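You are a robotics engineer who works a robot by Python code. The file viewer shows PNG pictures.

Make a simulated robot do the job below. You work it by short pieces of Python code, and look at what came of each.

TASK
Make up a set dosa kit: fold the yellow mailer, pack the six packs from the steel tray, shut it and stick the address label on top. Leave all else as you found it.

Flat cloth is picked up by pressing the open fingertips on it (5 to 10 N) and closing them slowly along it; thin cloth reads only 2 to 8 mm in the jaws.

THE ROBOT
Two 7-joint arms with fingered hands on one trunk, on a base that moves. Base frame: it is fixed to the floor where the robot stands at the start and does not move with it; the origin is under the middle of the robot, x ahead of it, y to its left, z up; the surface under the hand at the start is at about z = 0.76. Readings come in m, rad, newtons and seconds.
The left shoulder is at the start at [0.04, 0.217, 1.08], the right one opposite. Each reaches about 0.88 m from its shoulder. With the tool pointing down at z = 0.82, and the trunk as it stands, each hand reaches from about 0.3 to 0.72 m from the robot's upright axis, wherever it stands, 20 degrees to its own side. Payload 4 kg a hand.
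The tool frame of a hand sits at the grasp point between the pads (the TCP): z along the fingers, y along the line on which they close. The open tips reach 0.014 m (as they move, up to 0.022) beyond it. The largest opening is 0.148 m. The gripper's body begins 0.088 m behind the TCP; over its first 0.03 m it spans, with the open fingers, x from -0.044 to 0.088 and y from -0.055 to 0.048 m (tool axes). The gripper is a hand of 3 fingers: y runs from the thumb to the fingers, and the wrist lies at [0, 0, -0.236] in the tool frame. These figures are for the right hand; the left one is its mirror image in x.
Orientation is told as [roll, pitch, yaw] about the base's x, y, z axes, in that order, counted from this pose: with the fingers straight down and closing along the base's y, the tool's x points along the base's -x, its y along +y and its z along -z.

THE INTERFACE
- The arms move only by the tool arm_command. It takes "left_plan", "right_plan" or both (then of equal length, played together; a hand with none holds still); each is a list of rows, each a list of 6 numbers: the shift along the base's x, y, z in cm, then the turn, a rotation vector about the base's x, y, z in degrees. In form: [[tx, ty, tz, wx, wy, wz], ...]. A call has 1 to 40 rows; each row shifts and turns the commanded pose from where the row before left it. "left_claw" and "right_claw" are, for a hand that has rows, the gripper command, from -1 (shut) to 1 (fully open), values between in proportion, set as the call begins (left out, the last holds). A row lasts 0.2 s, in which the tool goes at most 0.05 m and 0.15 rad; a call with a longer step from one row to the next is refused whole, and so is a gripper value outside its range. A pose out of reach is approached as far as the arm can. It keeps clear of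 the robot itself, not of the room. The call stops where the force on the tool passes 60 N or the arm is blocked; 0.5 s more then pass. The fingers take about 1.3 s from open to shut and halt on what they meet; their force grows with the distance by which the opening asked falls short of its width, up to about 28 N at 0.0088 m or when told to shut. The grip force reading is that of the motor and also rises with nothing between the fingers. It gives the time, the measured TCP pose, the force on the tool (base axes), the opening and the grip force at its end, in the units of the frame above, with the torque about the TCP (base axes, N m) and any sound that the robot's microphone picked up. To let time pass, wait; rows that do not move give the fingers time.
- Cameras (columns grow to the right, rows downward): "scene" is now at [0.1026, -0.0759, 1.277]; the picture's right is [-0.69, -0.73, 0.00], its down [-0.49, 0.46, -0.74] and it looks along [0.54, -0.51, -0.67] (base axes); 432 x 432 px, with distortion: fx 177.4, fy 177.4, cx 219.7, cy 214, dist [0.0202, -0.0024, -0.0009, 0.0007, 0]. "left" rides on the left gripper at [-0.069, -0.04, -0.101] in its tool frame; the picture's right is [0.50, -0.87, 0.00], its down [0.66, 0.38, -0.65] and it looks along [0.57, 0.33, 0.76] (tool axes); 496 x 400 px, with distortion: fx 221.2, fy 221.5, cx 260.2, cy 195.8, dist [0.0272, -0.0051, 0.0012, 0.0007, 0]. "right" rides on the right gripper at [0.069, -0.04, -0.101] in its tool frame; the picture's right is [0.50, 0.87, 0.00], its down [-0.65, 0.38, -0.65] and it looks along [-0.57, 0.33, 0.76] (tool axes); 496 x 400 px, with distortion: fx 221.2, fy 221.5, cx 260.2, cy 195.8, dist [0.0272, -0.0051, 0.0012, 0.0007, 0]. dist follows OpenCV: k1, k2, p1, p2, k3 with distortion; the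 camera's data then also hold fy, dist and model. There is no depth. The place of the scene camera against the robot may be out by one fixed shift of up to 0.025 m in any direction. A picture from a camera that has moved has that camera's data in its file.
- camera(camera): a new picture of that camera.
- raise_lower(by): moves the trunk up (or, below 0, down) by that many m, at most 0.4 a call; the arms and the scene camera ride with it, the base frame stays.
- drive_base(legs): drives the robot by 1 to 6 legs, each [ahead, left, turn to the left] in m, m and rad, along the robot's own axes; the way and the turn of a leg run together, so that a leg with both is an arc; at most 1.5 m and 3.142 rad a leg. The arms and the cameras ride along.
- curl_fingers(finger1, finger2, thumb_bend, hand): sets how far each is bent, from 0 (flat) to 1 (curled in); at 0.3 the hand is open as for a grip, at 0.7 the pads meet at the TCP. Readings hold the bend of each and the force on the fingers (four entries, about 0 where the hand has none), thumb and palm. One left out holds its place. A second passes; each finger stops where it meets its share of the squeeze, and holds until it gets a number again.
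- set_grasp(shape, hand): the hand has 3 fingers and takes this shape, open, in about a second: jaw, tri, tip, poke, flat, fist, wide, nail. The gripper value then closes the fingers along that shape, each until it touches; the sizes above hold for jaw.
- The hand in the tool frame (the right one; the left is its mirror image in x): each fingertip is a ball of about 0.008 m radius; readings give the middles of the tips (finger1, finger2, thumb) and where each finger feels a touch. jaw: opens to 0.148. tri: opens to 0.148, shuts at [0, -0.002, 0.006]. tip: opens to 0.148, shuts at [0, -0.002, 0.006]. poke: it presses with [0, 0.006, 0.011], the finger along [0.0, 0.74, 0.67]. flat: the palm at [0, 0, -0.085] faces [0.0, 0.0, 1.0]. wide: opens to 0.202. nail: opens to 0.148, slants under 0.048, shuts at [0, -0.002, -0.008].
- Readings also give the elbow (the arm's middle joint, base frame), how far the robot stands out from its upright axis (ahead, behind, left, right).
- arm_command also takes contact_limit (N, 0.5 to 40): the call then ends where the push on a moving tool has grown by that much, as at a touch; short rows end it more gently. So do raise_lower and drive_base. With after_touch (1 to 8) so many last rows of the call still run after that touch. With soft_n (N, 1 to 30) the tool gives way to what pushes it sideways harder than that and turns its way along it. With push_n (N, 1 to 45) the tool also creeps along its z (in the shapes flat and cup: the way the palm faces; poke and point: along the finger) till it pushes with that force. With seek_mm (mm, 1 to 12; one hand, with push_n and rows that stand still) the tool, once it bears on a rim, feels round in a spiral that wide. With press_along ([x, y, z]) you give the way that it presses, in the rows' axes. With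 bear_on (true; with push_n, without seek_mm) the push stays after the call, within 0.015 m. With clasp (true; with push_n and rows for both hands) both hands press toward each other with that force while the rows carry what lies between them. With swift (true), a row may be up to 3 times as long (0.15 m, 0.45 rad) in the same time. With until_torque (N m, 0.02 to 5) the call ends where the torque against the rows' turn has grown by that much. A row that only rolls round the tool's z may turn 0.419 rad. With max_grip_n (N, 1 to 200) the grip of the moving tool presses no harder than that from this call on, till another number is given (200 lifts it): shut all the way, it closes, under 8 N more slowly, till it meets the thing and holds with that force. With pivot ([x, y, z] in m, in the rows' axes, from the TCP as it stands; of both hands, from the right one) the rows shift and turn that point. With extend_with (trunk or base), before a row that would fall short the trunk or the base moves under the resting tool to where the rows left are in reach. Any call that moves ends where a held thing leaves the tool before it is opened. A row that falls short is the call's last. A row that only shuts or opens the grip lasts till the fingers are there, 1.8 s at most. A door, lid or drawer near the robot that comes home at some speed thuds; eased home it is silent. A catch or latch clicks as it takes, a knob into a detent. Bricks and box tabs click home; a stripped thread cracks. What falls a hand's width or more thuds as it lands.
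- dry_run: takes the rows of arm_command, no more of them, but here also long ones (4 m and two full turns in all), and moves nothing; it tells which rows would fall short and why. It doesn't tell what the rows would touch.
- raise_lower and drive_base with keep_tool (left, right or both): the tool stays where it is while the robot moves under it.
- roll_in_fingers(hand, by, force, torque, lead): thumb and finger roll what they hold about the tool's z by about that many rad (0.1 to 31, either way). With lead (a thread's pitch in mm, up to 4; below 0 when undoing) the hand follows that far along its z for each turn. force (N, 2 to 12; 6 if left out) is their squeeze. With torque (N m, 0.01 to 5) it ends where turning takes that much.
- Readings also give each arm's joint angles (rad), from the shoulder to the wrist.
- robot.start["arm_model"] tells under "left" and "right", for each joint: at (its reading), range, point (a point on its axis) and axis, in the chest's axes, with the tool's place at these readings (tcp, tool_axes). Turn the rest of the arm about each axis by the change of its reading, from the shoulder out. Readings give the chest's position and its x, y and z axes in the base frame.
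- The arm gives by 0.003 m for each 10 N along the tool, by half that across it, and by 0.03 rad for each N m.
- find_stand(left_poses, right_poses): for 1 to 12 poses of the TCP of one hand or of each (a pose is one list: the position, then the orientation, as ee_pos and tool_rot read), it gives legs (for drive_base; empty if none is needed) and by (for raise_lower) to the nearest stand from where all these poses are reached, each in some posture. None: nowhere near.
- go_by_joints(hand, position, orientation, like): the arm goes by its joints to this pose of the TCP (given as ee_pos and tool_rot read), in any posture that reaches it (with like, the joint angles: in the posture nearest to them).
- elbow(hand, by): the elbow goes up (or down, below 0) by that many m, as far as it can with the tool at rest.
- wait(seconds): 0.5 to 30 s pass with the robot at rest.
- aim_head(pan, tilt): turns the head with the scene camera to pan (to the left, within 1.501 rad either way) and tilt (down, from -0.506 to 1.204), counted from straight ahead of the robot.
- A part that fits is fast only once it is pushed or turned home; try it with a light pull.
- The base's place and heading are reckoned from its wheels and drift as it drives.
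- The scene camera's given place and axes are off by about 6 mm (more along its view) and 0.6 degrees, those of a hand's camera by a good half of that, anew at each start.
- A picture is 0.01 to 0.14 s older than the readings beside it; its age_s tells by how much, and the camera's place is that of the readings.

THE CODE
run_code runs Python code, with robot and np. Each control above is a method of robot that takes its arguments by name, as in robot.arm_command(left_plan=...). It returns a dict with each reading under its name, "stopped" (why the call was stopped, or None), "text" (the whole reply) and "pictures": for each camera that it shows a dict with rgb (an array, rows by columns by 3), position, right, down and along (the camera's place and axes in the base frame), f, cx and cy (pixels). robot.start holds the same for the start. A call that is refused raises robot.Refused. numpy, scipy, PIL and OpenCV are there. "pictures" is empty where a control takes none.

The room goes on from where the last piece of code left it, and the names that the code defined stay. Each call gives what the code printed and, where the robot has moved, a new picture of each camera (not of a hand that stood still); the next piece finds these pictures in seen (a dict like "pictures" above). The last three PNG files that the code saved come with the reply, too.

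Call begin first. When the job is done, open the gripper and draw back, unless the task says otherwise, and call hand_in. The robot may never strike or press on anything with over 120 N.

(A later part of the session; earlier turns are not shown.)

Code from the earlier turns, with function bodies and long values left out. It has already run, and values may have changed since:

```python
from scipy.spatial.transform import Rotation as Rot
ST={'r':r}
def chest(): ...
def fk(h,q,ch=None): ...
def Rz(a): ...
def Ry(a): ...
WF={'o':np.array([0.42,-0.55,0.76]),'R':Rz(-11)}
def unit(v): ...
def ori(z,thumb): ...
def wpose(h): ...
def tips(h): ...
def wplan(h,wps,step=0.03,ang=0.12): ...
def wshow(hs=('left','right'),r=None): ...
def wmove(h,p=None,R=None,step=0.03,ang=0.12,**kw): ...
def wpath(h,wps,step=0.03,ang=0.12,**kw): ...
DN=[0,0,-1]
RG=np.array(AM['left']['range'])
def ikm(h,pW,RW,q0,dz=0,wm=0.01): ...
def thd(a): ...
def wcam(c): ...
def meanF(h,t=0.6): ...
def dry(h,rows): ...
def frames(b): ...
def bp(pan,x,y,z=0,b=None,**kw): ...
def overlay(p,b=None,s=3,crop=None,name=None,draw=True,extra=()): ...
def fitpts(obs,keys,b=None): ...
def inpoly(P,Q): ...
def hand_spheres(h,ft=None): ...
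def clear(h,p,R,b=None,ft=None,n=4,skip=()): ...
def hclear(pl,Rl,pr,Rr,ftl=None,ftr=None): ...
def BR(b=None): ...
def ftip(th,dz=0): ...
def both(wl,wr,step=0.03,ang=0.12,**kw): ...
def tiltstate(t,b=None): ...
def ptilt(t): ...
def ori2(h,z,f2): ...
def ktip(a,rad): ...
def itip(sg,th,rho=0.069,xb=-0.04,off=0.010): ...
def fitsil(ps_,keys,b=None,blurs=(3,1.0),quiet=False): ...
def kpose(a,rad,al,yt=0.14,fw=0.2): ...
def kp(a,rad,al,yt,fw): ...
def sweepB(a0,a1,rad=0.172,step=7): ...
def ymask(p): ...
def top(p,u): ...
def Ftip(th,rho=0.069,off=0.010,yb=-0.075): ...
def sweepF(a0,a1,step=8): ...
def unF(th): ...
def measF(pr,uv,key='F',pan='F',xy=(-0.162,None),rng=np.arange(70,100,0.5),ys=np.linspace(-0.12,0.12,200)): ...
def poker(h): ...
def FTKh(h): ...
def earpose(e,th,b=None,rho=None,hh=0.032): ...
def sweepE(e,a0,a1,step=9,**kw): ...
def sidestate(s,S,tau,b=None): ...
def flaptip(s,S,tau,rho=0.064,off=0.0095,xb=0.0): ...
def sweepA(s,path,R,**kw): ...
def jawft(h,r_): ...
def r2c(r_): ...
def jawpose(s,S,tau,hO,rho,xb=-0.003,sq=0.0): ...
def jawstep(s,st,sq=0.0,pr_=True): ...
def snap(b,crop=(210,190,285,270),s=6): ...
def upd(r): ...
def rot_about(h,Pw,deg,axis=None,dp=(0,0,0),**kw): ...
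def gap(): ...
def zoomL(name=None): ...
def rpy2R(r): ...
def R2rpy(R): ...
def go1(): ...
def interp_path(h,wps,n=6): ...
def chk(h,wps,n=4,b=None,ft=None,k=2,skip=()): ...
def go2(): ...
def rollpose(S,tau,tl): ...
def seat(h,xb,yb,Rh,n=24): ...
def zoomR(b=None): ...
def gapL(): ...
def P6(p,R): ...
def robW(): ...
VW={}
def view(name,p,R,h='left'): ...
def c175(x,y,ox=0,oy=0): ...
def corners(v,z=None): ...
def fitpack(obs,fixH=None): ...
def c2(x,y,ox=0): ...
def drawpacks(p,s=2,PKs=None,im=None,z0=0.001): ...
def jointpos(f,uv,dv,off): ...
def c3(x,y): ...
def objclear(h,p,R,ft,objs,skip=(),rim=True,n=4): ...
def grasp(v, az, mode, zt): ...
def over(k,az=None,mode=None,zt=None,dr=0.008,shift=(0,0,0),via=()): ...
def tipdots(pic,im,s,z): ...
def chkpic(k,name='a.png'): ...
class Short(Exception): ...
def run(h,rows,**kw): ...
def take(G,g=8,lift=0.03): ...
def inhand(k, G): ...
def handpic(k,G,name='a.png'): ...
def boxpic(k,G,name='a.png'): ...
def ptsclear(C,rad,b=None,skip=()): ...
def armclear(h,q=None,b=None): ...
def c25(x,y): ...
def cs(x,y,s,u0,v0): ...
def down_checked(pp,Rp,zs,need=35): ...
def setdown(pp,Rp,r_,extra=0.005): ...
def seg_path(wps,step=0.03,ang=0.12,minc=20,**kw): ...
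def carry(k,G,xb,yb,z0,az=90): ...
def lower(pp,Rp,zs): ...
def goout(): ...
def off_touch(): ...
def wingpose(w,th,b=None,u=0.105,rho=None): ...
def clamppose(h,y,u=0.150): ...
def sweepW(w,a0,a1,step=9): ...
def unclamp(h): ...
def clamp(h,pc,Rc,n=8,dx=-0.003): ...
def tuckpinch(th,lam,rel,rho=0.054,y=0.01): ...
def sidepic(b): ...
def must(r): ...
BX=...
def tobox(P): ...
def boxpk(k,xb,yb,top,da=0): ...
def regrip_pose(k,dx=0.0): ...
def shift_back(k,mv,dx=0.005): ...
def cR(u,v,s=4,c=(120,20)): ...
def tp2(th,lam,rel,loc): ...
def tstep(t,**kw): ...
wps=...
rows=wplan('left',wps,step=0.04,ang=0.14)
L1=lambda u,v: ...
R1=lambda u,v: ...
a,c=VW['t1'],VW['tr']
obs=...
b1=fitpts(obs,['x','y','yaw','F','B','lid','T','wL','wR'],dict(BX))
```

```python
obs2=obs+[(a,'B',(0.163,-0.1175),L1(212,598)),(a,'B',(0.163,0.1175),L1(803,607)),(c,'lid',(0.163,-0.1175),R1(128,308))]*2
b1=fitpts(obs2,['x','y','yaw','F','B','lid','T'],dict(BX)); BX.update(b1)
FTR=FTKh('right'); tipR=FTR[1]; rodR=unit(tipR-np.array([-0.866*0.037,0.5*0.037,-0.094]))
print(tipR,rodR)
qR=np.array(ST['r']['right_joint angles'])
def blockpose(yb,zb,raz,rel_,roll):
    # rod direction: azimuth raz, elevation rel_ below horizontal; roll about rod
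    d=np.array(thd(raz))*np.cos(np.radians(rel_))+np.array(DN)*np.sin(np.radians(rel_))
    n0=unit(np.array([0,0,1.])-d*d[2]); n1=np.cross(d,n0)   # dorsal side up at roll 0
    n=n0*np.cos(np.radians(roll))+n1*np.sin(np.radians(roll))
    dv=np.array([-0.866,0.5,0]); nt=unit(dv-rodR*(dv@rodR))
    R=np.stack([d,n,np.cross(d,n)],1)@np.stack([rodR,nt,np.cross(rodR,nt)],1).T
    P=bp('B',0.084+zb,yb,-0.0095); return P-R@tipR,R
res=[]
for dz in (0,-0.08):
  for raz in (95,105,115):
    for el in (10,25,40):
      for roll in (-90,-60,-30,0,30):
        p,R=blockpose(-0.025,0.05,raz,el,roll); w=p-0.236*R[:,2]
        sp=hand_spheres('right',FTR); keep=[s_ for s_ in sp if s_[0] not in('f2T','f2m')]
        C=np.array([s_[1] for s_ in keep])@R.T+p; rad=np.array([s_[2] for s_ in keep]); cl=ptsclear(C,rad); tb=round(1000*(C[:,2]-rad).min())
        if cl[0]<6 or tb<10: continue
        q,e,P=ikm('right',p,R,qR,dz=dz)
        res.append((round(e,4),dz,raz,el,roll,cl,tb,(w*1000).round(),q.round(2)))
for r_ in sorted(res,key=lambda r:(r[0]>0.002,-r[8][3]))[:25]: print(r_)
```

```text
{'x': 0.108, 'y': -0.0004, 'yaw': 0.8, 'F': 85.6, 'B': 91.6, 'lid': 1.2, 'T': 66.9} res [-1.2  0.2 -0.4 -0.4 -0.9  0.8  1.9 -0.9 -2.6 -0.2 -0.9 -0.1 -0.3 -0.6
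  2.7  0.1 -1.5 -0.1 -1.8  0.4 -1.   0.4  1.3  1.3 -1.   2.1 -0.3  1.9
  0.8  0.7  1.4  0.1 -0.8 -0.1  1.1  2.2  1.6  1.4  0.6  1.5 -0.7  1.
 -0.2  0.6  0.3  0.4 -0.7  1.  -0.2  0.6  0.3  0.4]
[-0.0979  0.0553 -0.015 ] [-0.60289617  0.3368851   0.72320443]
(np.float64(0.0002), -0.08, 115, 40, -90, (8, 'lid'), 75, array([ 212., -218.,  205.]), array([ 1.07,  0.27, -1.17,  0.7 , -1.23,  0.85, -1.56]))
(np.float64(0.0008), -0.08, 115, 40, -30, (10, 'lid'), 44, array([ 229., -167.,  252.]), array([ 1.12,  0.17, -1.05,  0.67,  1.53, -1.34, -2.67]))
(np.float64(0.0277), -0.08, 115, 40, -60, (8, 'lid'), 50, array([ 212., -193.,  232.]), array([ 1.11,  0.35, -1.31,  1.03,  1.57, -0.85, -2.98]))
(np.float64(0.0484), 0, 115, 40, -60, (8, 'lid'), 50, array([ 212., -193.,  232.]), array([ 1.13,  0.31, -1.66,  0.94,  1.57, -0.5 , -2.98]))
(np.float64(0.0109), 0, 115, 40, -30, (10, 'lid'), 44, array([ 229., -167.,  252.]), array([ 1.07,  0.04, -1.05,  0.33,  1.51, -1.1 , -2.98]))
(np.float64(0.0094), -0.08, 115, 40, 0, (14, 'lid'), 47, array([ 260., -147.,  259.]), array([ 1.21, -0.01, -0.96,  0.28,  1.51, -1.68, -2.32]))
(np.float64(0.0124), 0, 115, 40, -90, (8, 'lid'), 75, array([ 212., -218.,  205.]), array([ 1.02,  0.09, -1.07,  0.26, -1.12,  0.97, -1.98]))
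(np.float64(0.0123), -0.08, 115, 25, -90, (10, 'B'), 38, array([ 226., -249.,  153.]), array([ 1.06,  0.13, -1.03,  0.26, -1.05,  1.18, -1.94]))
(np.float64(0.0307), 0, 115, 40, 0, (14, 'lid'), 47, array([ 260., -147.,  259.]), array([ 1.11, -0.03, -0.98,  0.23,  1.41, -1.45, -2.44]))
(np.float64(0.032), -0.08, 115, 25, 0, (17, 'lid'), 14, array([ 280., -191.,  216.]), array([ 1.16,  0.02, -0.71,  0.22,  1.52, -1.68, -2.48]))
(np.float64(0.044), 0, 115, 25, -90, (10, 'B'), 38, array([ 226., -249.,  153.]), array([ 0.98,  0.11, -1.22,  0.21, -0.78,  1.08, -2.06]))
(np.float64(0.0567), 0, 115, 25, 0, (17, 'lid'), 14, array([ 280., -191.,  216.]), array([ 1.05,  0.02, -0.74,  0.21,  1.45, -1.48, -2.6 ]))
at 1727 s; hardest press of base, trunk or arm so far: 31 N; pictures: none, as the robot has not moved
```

```python
res=[]
for yb in (-0.04,):
  for raz in (105,112,120):
    for el in (30,40,50):
      for roll in (-135,-120,-105,-90,-75):
        p,R=blockpose(yb,0.048,raz,el,roll); w=p-0.236*R[:,2]
        sp=hand_spheres('right',FTR); keep=[s_ for s_ in sp if s_[0] not in('f2T','f2m')]
        C=np.array([s_[1] for s_ in keep])@R.T+p; rad=np.array([s_[2] for s_ in keep]); cl=ptsclear(C,rad); tb=round(1000*(C[:,2]-rad).min())
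        if cl[0]<5 or tb<10: continue
        best=None
        for q0 in (qR,np.array([1.07,0.27,-1.17,0.9,-1.23,0.85,-1.56]),np.array([1.1,0.5,-1.3,1.0,1.9,-0.9,1.6])):
            q,e,P=ikm('right',p,R,q0,dz=-0.10)
            if e<0.002: res.append((round(e,4),yb,raz,el,roll,cl,tb,(w*1000).round(),q.round(2)))
for r_ in sorted(res,key=lambda r:-r[8][3])[:24]: print(r_)
FTL=np.array(ST['r']['left_fingertips']); tipL=FTL[1].copy(); print(tipL)
```

```text
(np.float64(0.0), -0.04, 112, 40, -75, (5, 'lid'), 58, array([ 201., -221.,  217.]), array([ 1.14,  0.39, -1.35,  0.93, -1.47,  0.7 , -0.86]))
(np.float64(0.0005), -0.04, 112, 40, -75, (5, 'lid'), 58, array([ 201., -221.,  217.]), array([ 1.13,  0.39, -1.32,  0.92,  2.01, -0.71,  2.64]))
(np.float64(0.0), -0.04, 120, 50, -75, (8, 'lid'), 81, array([ 210., -192.,  244.]), array([ 1.21,  0.34, -1.42,  0.92, -1.57,  0.77, -0.93]))
(np.float64(0.0005), -0.04, 120, 50, -75, (8, 'lid'), 81, array([ 210., -192.,  244.]), array([ 1.15,  0.33, -1.25,  0.91,  1.85, -0.86,  2.64]))
(np.float64(0.0), -0.04, 112, 40, -90, (5, 'lid'), 73, array([ 202., -233.,  203.]), array([ 1.07,  0.37, -1.19,  0.87, -1.27,  0.76, -1.37]))
(np.float64(0.0), -0.04, 112, 40, -90, (5, 'lid'), 73, array([ 202., -233.,  203.]), array([ 1.07,  0.37, -1.19,  0.87, -1.27,  0.76, -1.37]))
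(np.float64(0.0002), -0.04, 112, 40, -90, (5, 'lid'), 73, array([ 202., -233.,  203.]), array([ 0.91,  0.26, -0.66,  0.86,  1.83, -1.04,  2.32]))
(np.float64(0.0001), -0.04, 120, 50, -90, (8, 'lid'), 79, array([ 215., -206.,  232.]), array([ 1.15,  0.33, -1.28,  0.85, -1.37,  0.83, -1.43]))
(np.float64(0.0001), -0.04, 120, 50, -90, (8, 'lid'), 79, array([ 215., -206.,  232.]), array([ 1.15,  0.33, -1.28,  0.85, -1.37,  0.83, -1.43]))
(np.float64(0.0002), -0.04, 120, 50, -90, (8, 'lid'), 79, array([ 215., -206.,  232.]), array([ 0.99,  0.23, -0.75,  0.85,  1.79, -1.11,  2.28]))
(np.float64(0.0002), -0.04, 112, 50, -120, (6, 'lid'), 76, array([ 210., -228.,  209.]), array([ 1.03,  0.31, -1.  ,  0.82, -1.28,  1.03, -2.09]))
(np.float64(0.0002), -0.04, 112, 50, -120, (6, 'lid'), 76, array([ 210., -228.,  209.]), array([ 1.03,  0.31, -1.  ,  0.82, -1.28,  1.03, -2.09]))
(np.float64(0.0001), -0.04, 112, 50, -120, (6, 'lid'), 76, array([ 210., -228.,  209.]), array([ 0.89,  0.14, -0.37,  0.82,  1.91, -1.37,  1.79]))
(np.float64(0.0002), -0.04, 112, 40, -105, (6, 'lid'), 71, array([ 209., -244.,  189.]), array([ 1.02,  0.31, -1.01,  0.75, -1.2 ,  0.96, -1.86]))
(np.float64(0.0002), -0.04, 112, 40, -105, (6, 'lid'), 71, array([ 209., -244.,  189.]), array([ 1.02,  0.31, -1.01,  0.75, -1.2 ,  0.96, -1.86]))
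(np.float64(0.0001), -0.04, 112, 40, -105, (6, 'lid'), 71, array([ 209., -244.,  189.]), array([ 0.88,  0.14, -0.32,  0.75,  1.87, -1.29,  1.99]))
(np.float64(0.0003), -0.04, 120, 50, -105, (10, 'lid'), 78, array([ 223., -217.,  220.]), array([ 1.11,  0.28, -1.13,  0.72, -1.27,  1.03, -1.92]))
(np.float64(0.0003), -0.04, 120, 50, -105, (10, 'lid'), 78, array([ 223., -217.,  220.]), array([ 1.11,  0.28, -1.13,  0.72, -1.27,  1.03, -1.92]))
(np.float64(0.0001), -0.04, 120, 50, -105, (10, 'lid'), 78, array([ 223., -217.,  220.]), array([ 0.96,  0.13, -0.45,  0.72,  1.85, -1.34,  1.94]))
(np.float64(0.0001), -0.04, 112, 30, -75, (7, 'B'), 32, array([ 211., -246.,  186.]), array([ 1.07,  0.33, -1.2 ,  0.71, -1.25,  0.84, -1.19]))
(np.float64(0.0003), -0.04, 112, 30, -75, (7, 'B'), 32, array([ 211., -246.,  186.]), array([ 0.94,  0.23, -0.66,  0.71,  1.86, -1.08,  2.53]))
(np.float64(0.0002), -0.04, 120, 40, -75, (11, 'lid'), 58, array([ 226., -219.,  217.]), array([ 1.16,  0.28, -1.28,  0.68, -1.36,  0.91, -1.26]))
(np.float64(0.0002), -0.04, 120, 40, -75, (11, 'lid'), 58, array([ 226., -219.,  217.]), array([ 1.16,  0.28, -1.28,  0.68, -1.36,  0.91, -1.26]))
(np.float64(0.0003), -0.04, 120, 40, -75, (11, 'lid'), 58, array([ 226., -219.,  217.]), array([ 1.02,  0.19, -0.72,  0.67,  1.8 , -1.16,  2.48]))
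[ 0.0962  0.0557 -0.0128]
at 1727 s; hardest press of base, trunk or arm so far: 31 N; pictures: none, as the robot has not moved
```

```python
pb,Rb=blockpose(-0.04,0.048,117,45,-80); print(pb,Rb[:,2].round(2),'thumb',(-Rb[:,1]).round(2))
pr_,Rr_=wpose('right')
must(wmove('right',[0.03,-0.32,0.32],Rr_,step=0.03))
r=upd(robot.raise_lower(by=-0.10,keep_tool='both')); print(r['stopped'],chest()[0]); wshow()
print({k:v for k,v in ST['r'].items() if 'allow' in k})
pr_,Rr_=wpose('right')
# roll needed about tool z
Rm=Rot.from_rotvec(np.cross(Rr_[:,2],Rb[:,2])/np.linalg.norm(np.cross(Rr_[:,2],Rb[:,2]))*np.arccos(Rr_[:,2]@Rb[:,2])).as_matrix()@Rr_
D=Rm.T@Rb; print('roll',np.degrees(np.arctan2(D[1,0],D[0,0])))
q=np.array(ST['r']['right_joint angles']); a0=fk('right',q)[1]; a1=fk('right',q+[0,0,0,0,0,0,0.1])[1]; print(Rot.from_matrix(a0.T@a1).as_rotvec())
```

```text
[ 0.30789929 -0.05106609  0.08435633] [ 0.41  0.68 -0.61] thumb [0.31 0.52 0.8 ]
None [ 0.0049 -0.4774  1.1785]
left W [-1.400e+00 -1.000e-01  3.306e+02] z [ 0.09  0.01 -1.  ] th [-0.52  0.85 -0.04] F [ 0.2 -0.3 -0.1] w 0.0057 ff [0.1, 0.0, 0.1, 0.1, 0.0] q [1.99, 0.27, -1.57, 1.91, 2.49, -1.89, 1.23]
right W [  29.8 -321.   322.3] z [-0.   0.6 -0.8] th [ 0.91 -0.34 -0.26] F [-0.2 -0.4 -0.7] w 0.1473 ff [0.0, 0.0, 0.1, 0.0, 0.0] q [1.65, 1.24, -1.36, 1.71, 2.78, -1.84, -1.58]
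   hardest press of base, trunk or arm so far : 31 N
{}
roll -92.48449876532753
[6.18853553e-11 6.77917893e-12 9.99999999e-02]
at 1730 s; hardest press of base, trunk or arm so far: 31 N; pictures: scene, right
```

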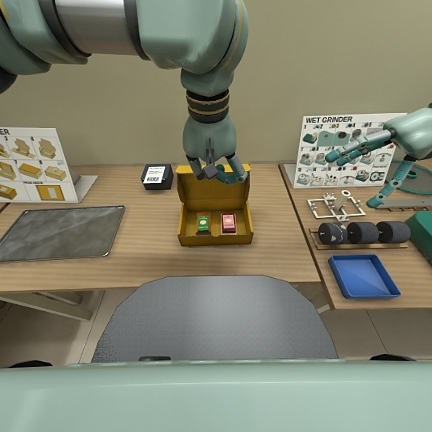

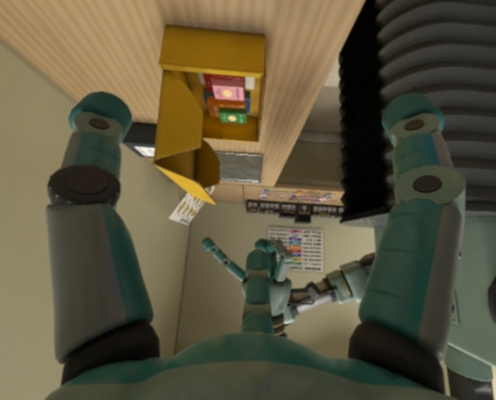

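```python
poker('right')
pr_,Rr_=wpose('right')
wps=[(pr_,Rr_@Rz(70)),(pr_,Rr_@Rz(140)),(pr_+[0.05,0,0],Rr_@Rz(205)),(np.array([0.25,-0.27,0.25]),Rb),(pb+[0.025,-0.10,0.06],Rb)]
chk('right',wps,n=3)
rows=wplan('right',wps,step=0.04,ang=0.145); print(len(rows))
rows_long=wplan('right',wps+[(pb+[0.012,0,0],Rb),(pb,Rb)],step=0.1,ang=0.4); print(len(rows_long),robot.dry_run(right_plan=rows_long)['text'][:400])
```

```text
[[0.0163, 0.0088, -0.0313], [-0.0957, 0.0563, -0.0127], [-0.0003, 0.0219, -0.0296]]
[  30. -321.  322.] f2T-T:188 f2m-T:195
[  30. -321.  322.] f2T-T:186 f2m-T:193
[  30. -321.  322.] f2T-T:195 f2m-T:202
[  30. -321.  322.] f2T-T:217 f2m-T:222
[  30. -321.  322.] thT-T:241 f1p-T:242
[  30. -321.  322.] f1p-T:232 f1m-T:235
[  47. -321.  322.] f1p-T:227 f1m-T:229
[  63. -321.  322.] f1p-T:230 f1m-T:231
[  80. -321.  322.] f1T-T:235 f1m-T:235
[ 137. -304.  298.] thp-T:201 thm-T:205
[ 193. -287.  274.] thp-lid:181 thp-wR:183
[ 250. -270.  250.] f2T-wR:133 f2m-wR:137
[ 278. -230.  215.] f2T-wR:93 f2T-lid:94
[ 305. -191.  180.] f2T-lid:54 f2T-wR:54
[ 333. -151.  144.] f2T-SR:35 f2T-lid:35
40
19 every row is in reach
right fingertips at the last pose, as now bent (base frame): [[0.686, -0.696, 0.857], [0.595, -0.63, 0.808], [0.67, -0.689, 0.845]]
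at 1737 s; hardest press of base, trunk or arm so far: 31 N; pictures: scene, right
```

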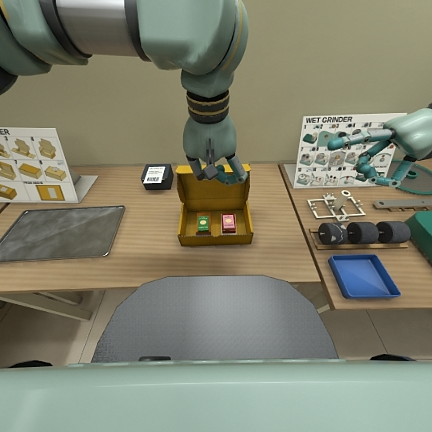

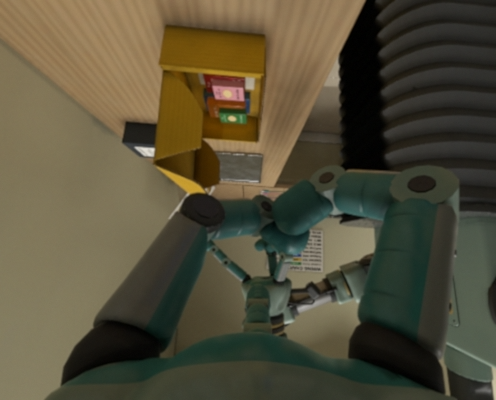

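```python
tipR=np.array(ST['r']['right_fingertips'][1]); FTR=np.array(ST['r']['right_fingertips'])
pb,Rb=blockpose(-0.04,0.048,117,45,-80)
must(wpath('right',wps[:4],step=0.04,ang=0.145)); wshow(('right',)); print(armclear('right'))
must(wmove('right',pb+[0.025,-0.10,0.06],Rb,step=0.025)); wshow(('right',)); print(armclear('right'),tips('right').round(3))
chk('right',[(pb+[0.012,0,0],Rb),(pb,Rb)],n=4,k=3)
overlay(wcam('right'),s=2,name='/tmp/a.png')
```

```text
right W [ 250.5 -268.9  249.3] z [ 0.41  0.68 -0.6 ] th [0.31 0.52 0.8 ] F [-0.6  0.2 -0.9] w 0.0049 ff [0.0, 0.0, 0.1, 0.0, 0.0] q [1.58, 0.92, -1.64, 1.25, 2.59, -1.01, 2.42]
   right joints allow a turn about the tool's z of : [0.698, -5.934]
   hardest press of base, trunk or arm so far : 31 N
((294, 'T'), array([-0.122, -0.49 ,  0.412]))
right W [ 331.3 -150.1  145.7] z [ 0.42  0.68 -0.6 ] th [0.31 0.51 0.8 ] F [ 0.3 -0.  -0.3] w 0.0049 ff [0.0, 0.1, 0.0, 0.0, 0.0] q [1.32, 0.48, -1.46, 0.8, 2.48, -0.94, 2.28]
   right joints allow a turn about the tool's z of : [0.873, -5.411]
   hardest press of base, trunk or arm so far : 31 N
((154, 'lid'), array([-0.04 , -0.364,  0.341])) [[ 0.328 -0.186  0.158]
 [ 0.223 -0.138  0.109]
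 [ 0.312 -0.181  0.147]]
[ 328. -125.  131.] f2T-lid:20 f2T-wR:20 f2m-lid:21
[ 324. -101.  116.] f2T-B:16 f2T-lid:16 f2m-lid:17
[321. -76. 101.] f2T-B:13 f2m-B:14 f2m-lid:16
[317. -51.  87.] f2T-B:9 f2m-B:10 f2m-lid:17
[314. -51.  87.] f2T-B:6 f2m-B:7 f2m-lid:14
[311. -51.  87.] f2T-B:3 f2m-B:4 f2m-lid:11
[308. -51.  87.] f2T-B:0 f2m-B:1 f2m-lid:9
[305. -51.  87.] f2T-B:-3 f2m-B:-2 f2m-lid:6
at 1747 s; hardest press of base, trunk or arm so far: 31 N; pictures: scene, right, a.png
```

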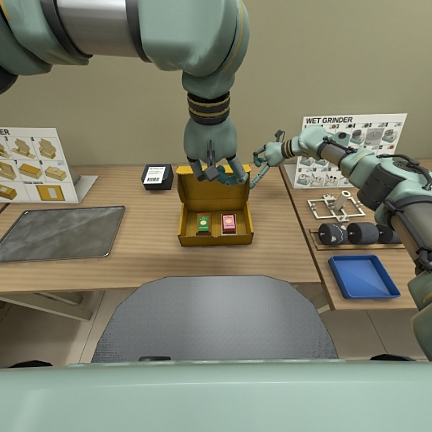

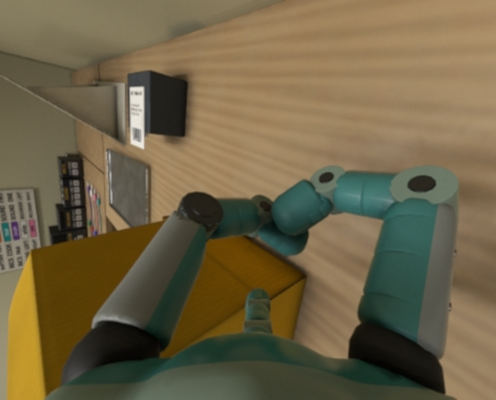

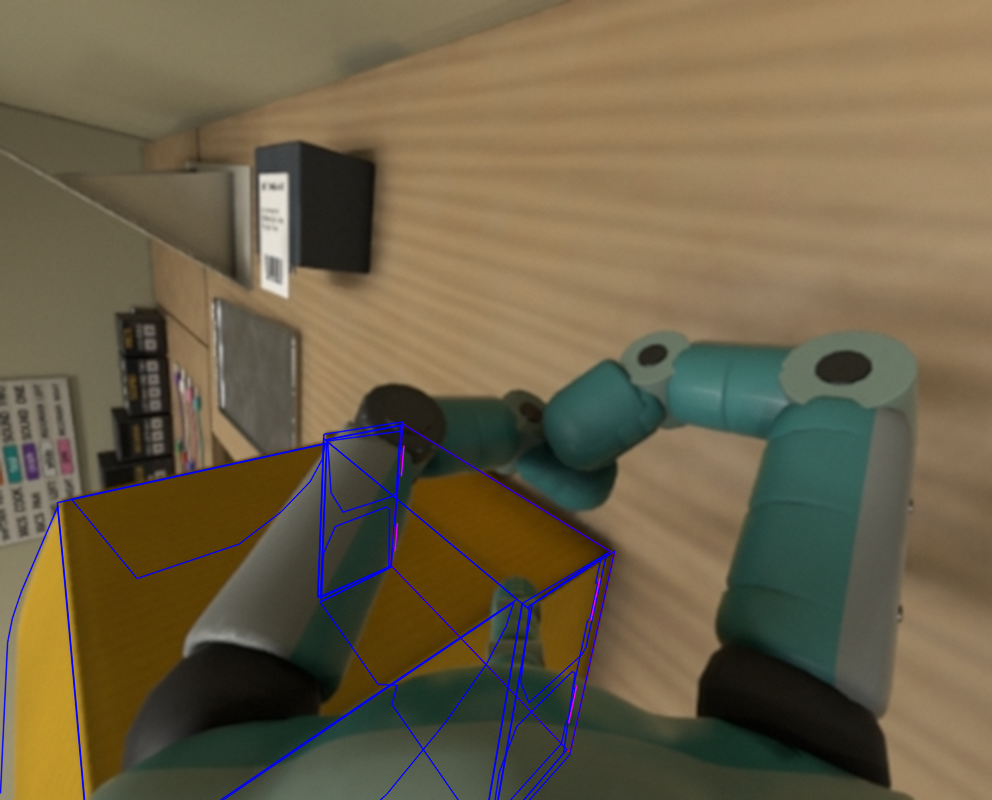

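```python
print(ST['r']['right_fingertips'],ST['r']['left_fingertips'])
tipR=np.array(ST['r']['right_fingertips'][1]); pb,Rb=blockpose(-0.04,0.048,117,45,-80); print(pb)
must(wmove('right',pb+[0.012,0,0],Rb,step=0.015,contact_limit=3))
FR0=meanF('right',1.0)
for dx in (0.006,0.003,0.001,0.0):
    must(wmove('right',pb+[dx,0,0],Rb,step=0.003)); F=meanF('right',0.8)-FR0
    print(dx,F.round(2),tobox(tips('right')[1]).round(4),ST['r']['right_finger forces'],ST['r'].get('right_touch'))
    if F[0]>0.7: break
print(armclear('right'))
overlay(wcam('right'),s=2,name='/tmp/a.png'); overlay(wcam('left'),s=4,crop=(140,30,380,330),name='/tmp/b.png')
```

```text
[[0.016, 0.0093, -0.0329], [-0.0984, 0.0571, -0.0145], [-0.0003, 0.0207, -0.0301]] [[-0.0168, 0.0094, -0.0322], [0.0971, 0.0562, -0.014], [0.0005, 0.0213, -0.03]]
[ 0.30868334 -0.05073293  0.08609249]
0.006 [0.23 0.06 0.29] [ 0.0966 -0.0417  0.051 ] [0.0, 0.0, 0.0, 0.0, 0.0, 0.0] None
0.003 [-0.01 -0.24  0.41] [ 0.0956 -0.0396  0.0486] [0.1, 0.0, 0.0, 0.0, 0.0, 0.0] None
0.001 [-0.04  0.15  0.26] [ 0.0929 -0.0397  0.0481] [0.1, 0.0, 0.0, 0.1, 0.1, 0.1] None
0.0 [ 0.14 -0.25  0.58] [ 0.092  -0.0401  0.0497] [0.0, 0.1, 0.0, 0.0, 0.0, 0.1] None
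((46, 'wR'), array([-0.035, -0.326,  0.309]))
at 1761 s; hardest press of base, trunk or arm so far: 31 N; pictures: scene, right, a.png, b.png
```

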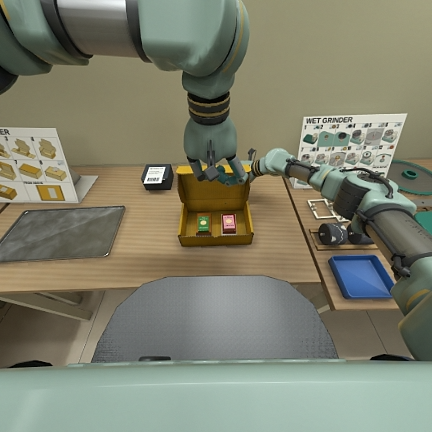

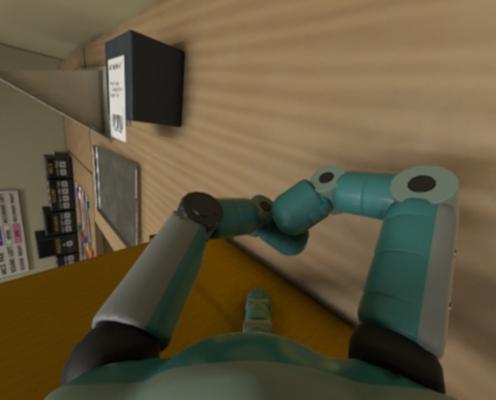

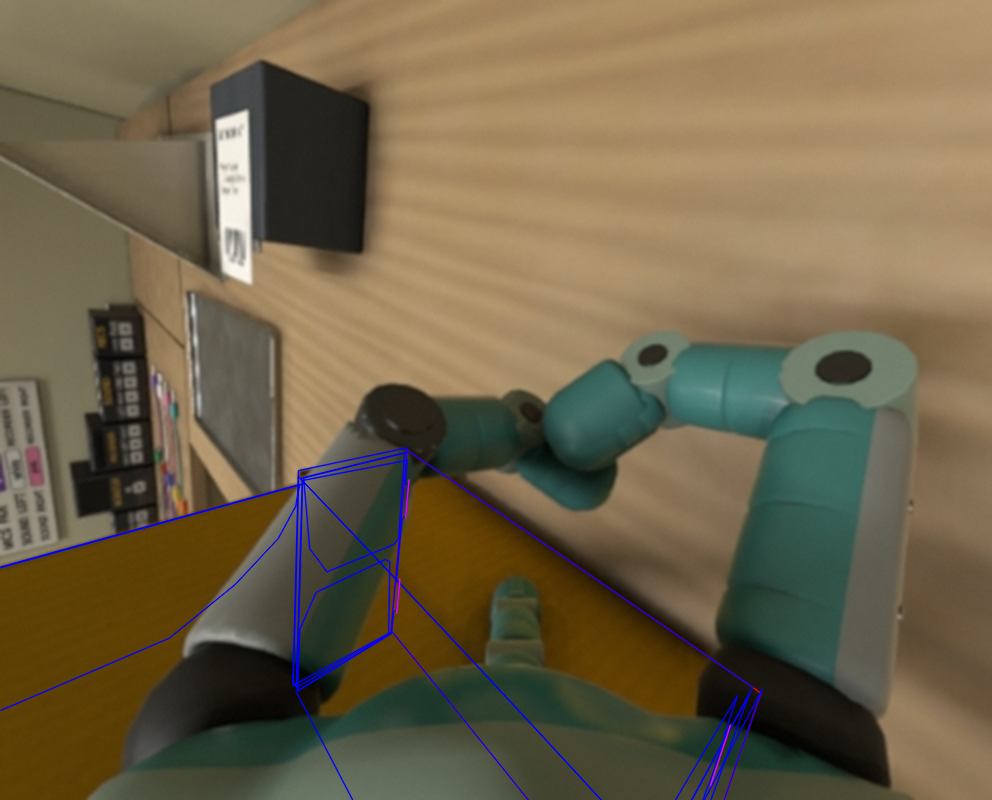

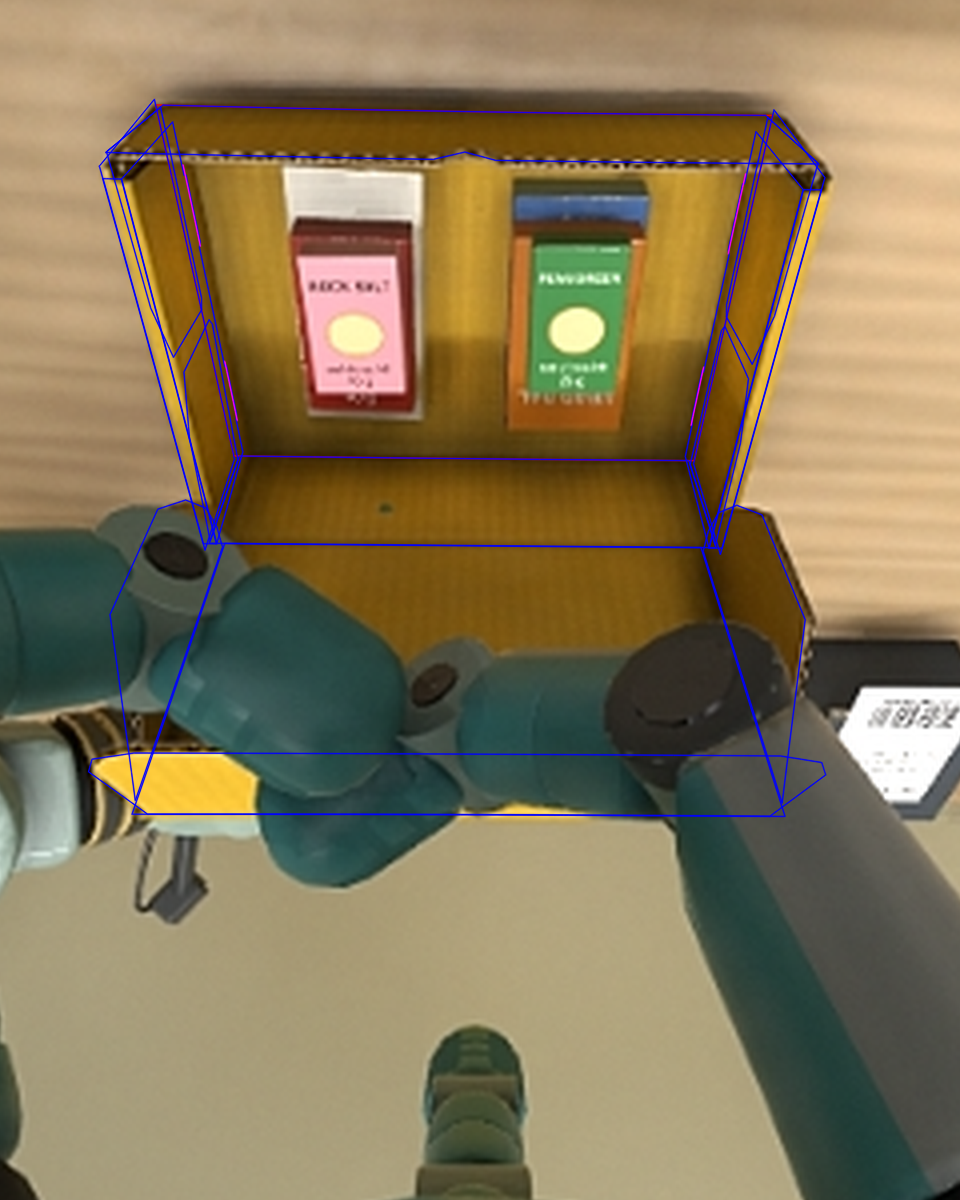

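```python
def pushpose(lam,th,rho,gam,y=-0.02,off=0.0075,tip=None):
    b=dict(BX,lid=lam,T=th); P=bp('T',0.326+rho,y,-off,b)
    R=Rz(BX['yaw'])@Ry(-(gam-43))@ori(DN,thd(120))
    tip=np.array(ST['r']['left_fingertips'][1]) if tip is None else tip
    return P-R@tip,R,b,P
PP=[(1.2,67,0.055,35),(5,73,0.0545,35),(12,81,0.053,36),(20,89,0.0515,37),(30,95,0.050,39),(40,99,0.0485,41),(50,101,0.047,43),(58,103,0.046,45),(63,103,0.0455,45),(67,103,0.045,45),(70,102,0.045,45)]
prr,Rrr=wpose('right')
for t in PP:
    p,R,b,P=pushpose(*t); e=tobox(bp('T',0.399,0,0,b))
    print(t,'tip',(P*1000).round(),'edge',(e*1000).round(1),'wrist',((p-0.236*R[:,2])*1000).round(),clear('left',p,R,b=b,n=3),hclear(p,R,prr,Rrr))
print('wall top',tobox(bp('F',-0.162,0.02,0)))
p0,R0,b0,P0=pushpose(*PP[0],off=0.025)
rows=wplan('left',[(p0,R0)]+[pushpose(*t)[:2] for t in PP],step=0.04,ang=0.14); dry('left',rows)
```

```text
(1.2, 67, 0.055, 35) tip [133. -20. 269.] edge [  5.1   0.  267.9] wrist [ 53. -21. 504.] f2T-T:-1 f2m-T:3 f2p-T:38 (147, 'f2T', 'wrist')
(5, 73, 0.0545, 35) tip [119. -20. 259.] edge [ -8.9  -0.  255. ] wrist [ 39. -21. 495.] f2T-T:-1 f2m-T:4 f2p-T:41 (151, 'f2T', 'wrist')
(12, 81, 0.053, 36) tip [ 98. -21. 242.] edge [-29.5   0.  232.5] wrist [ 14. -22. 476.] f2T-T:-2 f2m-T:5 f2T-lid:45 (159, 'f2T', 'wrist')
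(20, 89, 0.0515, 37) tip [ 79. -21. 220.] edge [-46.7  -0.  205.8] wrist [ -9. -22. 453.] f2T-T:-2 f2m-T:6 f2T-lid:43 (169, 'f2T', 'wrist')
(30, 95, 0.05, 39) tip [ 60. -21. 195.] edge [-62.3   0.  175.2] wrist [-36. -22. 424.] f2T-T:-2 f2m-T:6 f2T-lid:42 (175, 'f2T', 'f2p')
(40, 99, 0.0485, 41) tip [ 45. -21. 169.] edge [-72.9  -0.  145.3] wrist [-59. -23. 395.] f2T-T:-2 f2m-T:5 f2m-lid:38 (175, 'f2T', 'f2p')
(50, 101, 0.047, 43) tip [ 34. -21. 143.] edge [-79.6  -0.  116.3] wrist [-78. -23. 365.] f2T-T:-2 f2m-T:5 f2m-lid:35 (174, 'f2T', 'f2m')
(58, 103, 0.046, 45) tip [ 29. -22. 121.] edge [-80.7   0.   92.7] wrist [-91. -23. 339.] f2T-T:-1 f2m-T:4 f2m-lid:32 (170, 'f2T', 'f2m')
(63, 103, 0.0455, 45) tip [ 26. -22. 107.] edge [-81.2  -0.   78.5] wrist [-94. -23. 325.] f2T-T:-2 f2m-T:4 f2T-F:20 (168, 'f2T', 'f2m')
(67, 103, 0.045, 45) tip [ 24. -22.  96.] edge [-80.7   0.   67.1] wrist [-96. -23. 314.] f2T-T:-2 f2m-T:3 f2T-F:9 (167, 'f2T', 'f2m')
(70, 102, 0.045, 45) tip [ 23. -22.  87.] edge [-81.   -0.   58.8] wrist [-97. -23. 305.] f2T-T:-2 f2T-F:1 f2m-T:3 (166, 'f2T', 'f2T')
wall top [-0.08996256  0.02        0.07877177]
13 every row is in reach
at 1761 s; hardest press of base, trunk or arm so far: 31 N; pictures: scene
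```

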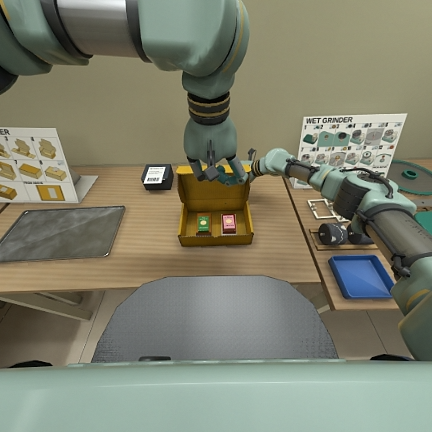

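```python
must(wmove('left',p0,R0,step=0.02,contact_limit=3)); FL0=meanF('left',1.0); FR0=WF['R'].T@np.array(ST['r']['right_mean force'])
def pstep(t,**kw):
    p,R,b,P=pushpose(*t,**kw); r=must(wmove('left',p,R,step=0.006,ang=0.04))
    F=meanF('left',0.6)-FL0; Fr=WF['R'].T@np.array(ST['r']['right_mean force'])-FR0
    print(t,'FL',F.round(1),'FR',Fr.round(1),'tip err',((tips('left')[1]-P)*1000).round(1),ST['r']['left_finger forces'][1],'Rtip',(tips('right')[1]*1000).round(1))
    return F,b
for t in PP[:5]:
    F,b=pstep(t)
    if np.linalg.norm(F)>10: break
overlay(wcam('left'),b,s=2.5,name='/tmp/a.png'); overlay(wcam('scene'),b,s=6,crop=(160,140,280,265),name='/tmp/b.png')
```

```text
(1.2, 67, 0.055, 35) FL [ 0.5 -0.3  1. ] FR [ 0.1 -0.2  0.3] tip err [-2.3 -0.9 -0.3] 0.5 Rtip [200.7 -39.3  49.7]
(5, 73, 0.0545, 35) FL [ 0.2 -0.1  1.2] FR [-0.2 -0.1  0. ] tip err [4.6 1.2 2.4] 0.4 Rtip [200.7 -39.2  49.8]
(12, 81, 0.053, 36) FL [0.1 0.6 1.8] FR [ 0.1 -0.2  0.1] tip err [0.7 0.6 0.9] 0.9 Rtip [200.6 -39.   49.8]
(20, 89, 0.0515, 37) FL [-0.1  0.7  2.4] FR [-0.1 -0.3 -0.4] tip err [-3.3 -2.  -2.6] 2.1 Rtip [200.4 -39.1  49.9]
(30, 95, 0.05, 39) FL [-0.8 -0.1  2.8] FR [ 0.1 -0.3 -0.3] tip err [-1.5  0.8  3.1] 2.6 Rtip [200.5 -39.2  49.9]
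at 1777 s; hardest press of base, trunk or arm so far: 31 N; pictures: scene, left, a.png, b.png
```

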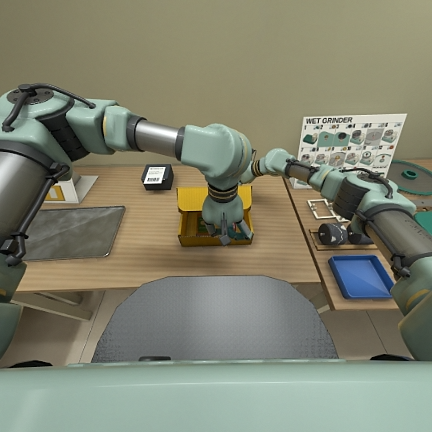

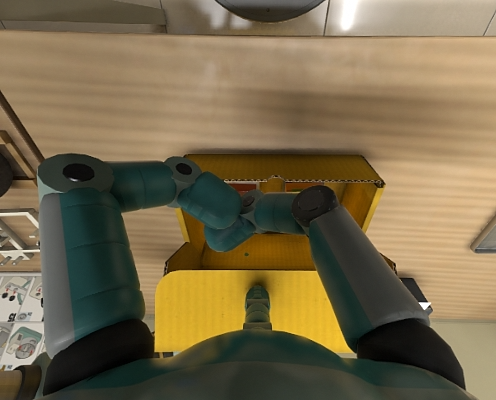

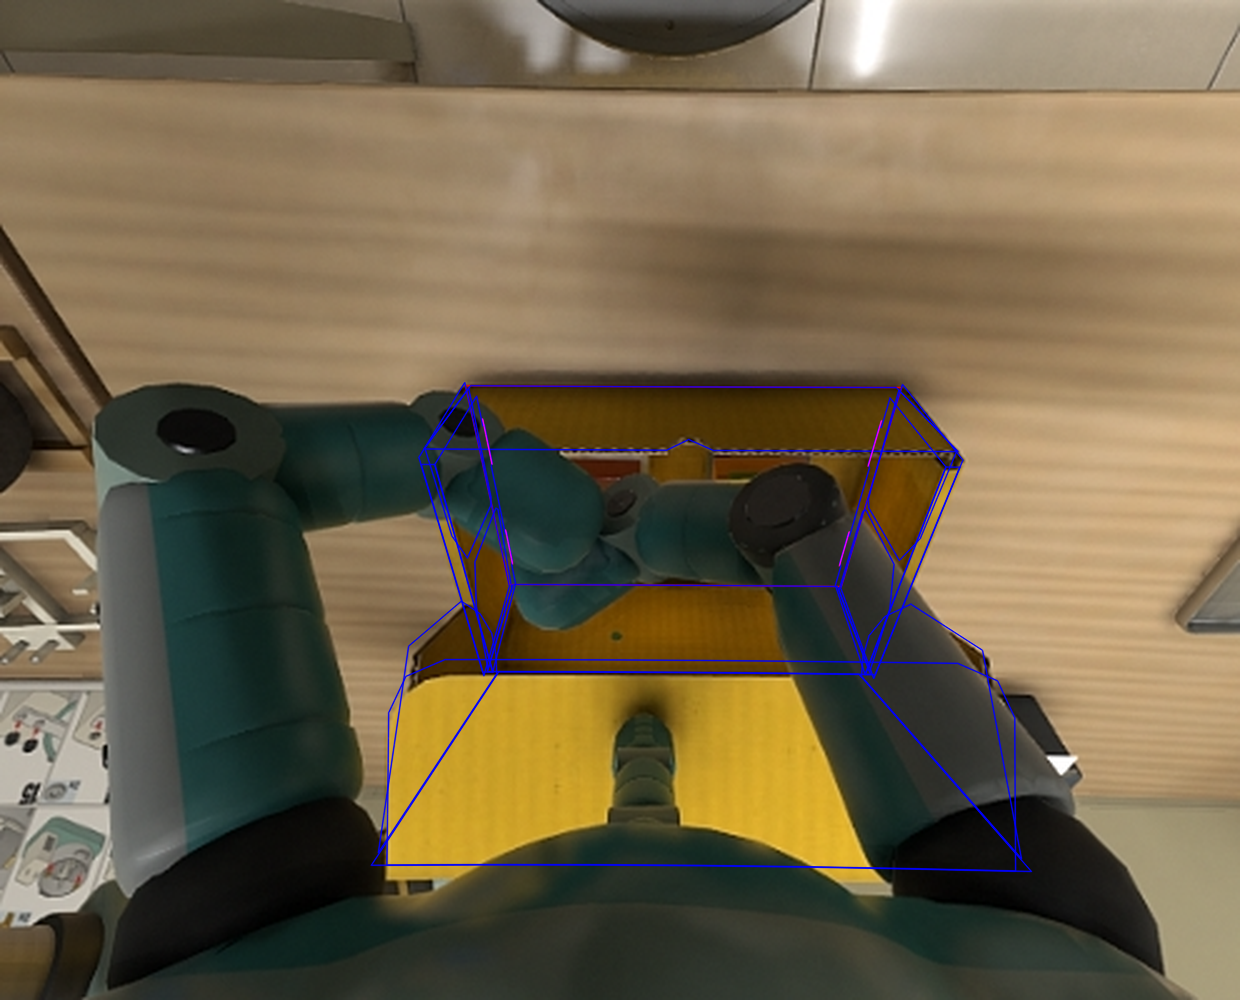

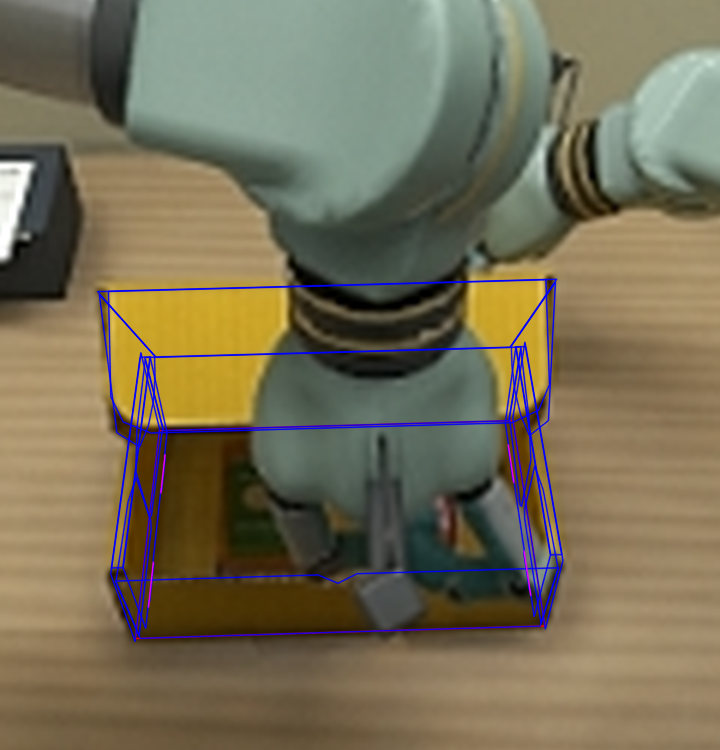

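```python
TIPL=np.array([0.0972,0.0558,-0.014])
for t in [(35,97,0.052,39),(42,99,0.051,40),(50,100.5,0.050,41),(57,101.5,0.049,42)]:
    F,b=pstep(t,tip=TIPL)
    if np.linalg.norm(F)>10: break
pl_=wcam('left'); overlay(pl_,b,s=4,crop=(110,180,440,400),name='/tmp/a.png'); overlay(pl_,b,s=4,crop=(110,180,440,400),name='/tmp/c.png',draw=False); overlay(wcam('scene'),b,s=6,crop=(160,170,280,265),name='/tmp/b.png')
```

```text
(35, 97, 0.052, 39) FL [0.1 0.  0.7] FR [ 0.1 -0.  -0.2] tip err [-0.8  0.1 -4.3] 0.0 Rtip [200.6 -39.2  49.8]
(42, 99, 0.051, 40) FL [ 0.3 -0.3  0.4] FR [ 0.3 -0.1  0.1] tip err [-0.8 -2.  -0.2] 0.0 Rtip [201.1 -39.8  49.6]
(50, 100.5, 0.05, 41) FL [ 0.6 -0.4  0.4] FR [-0.4 -0.1  0.1] tip err [-1.9  0.5 -3.3] 0.0 Rtip [201.1 -39.8  49.6]
(57, 101.5, 0.049, 42) FL [ 0.4 -0.4  0.4] FR [-0.3 -0.1 -0. ] tip err [-0.3 -2.1 -0.8] 0.0 Rtip [201.1 -39.8  49.6]
at 1785 s; hardest press of base, trunk or arm so far: 31 N; pictures: scene, left, a.png, c.png, b.png
```

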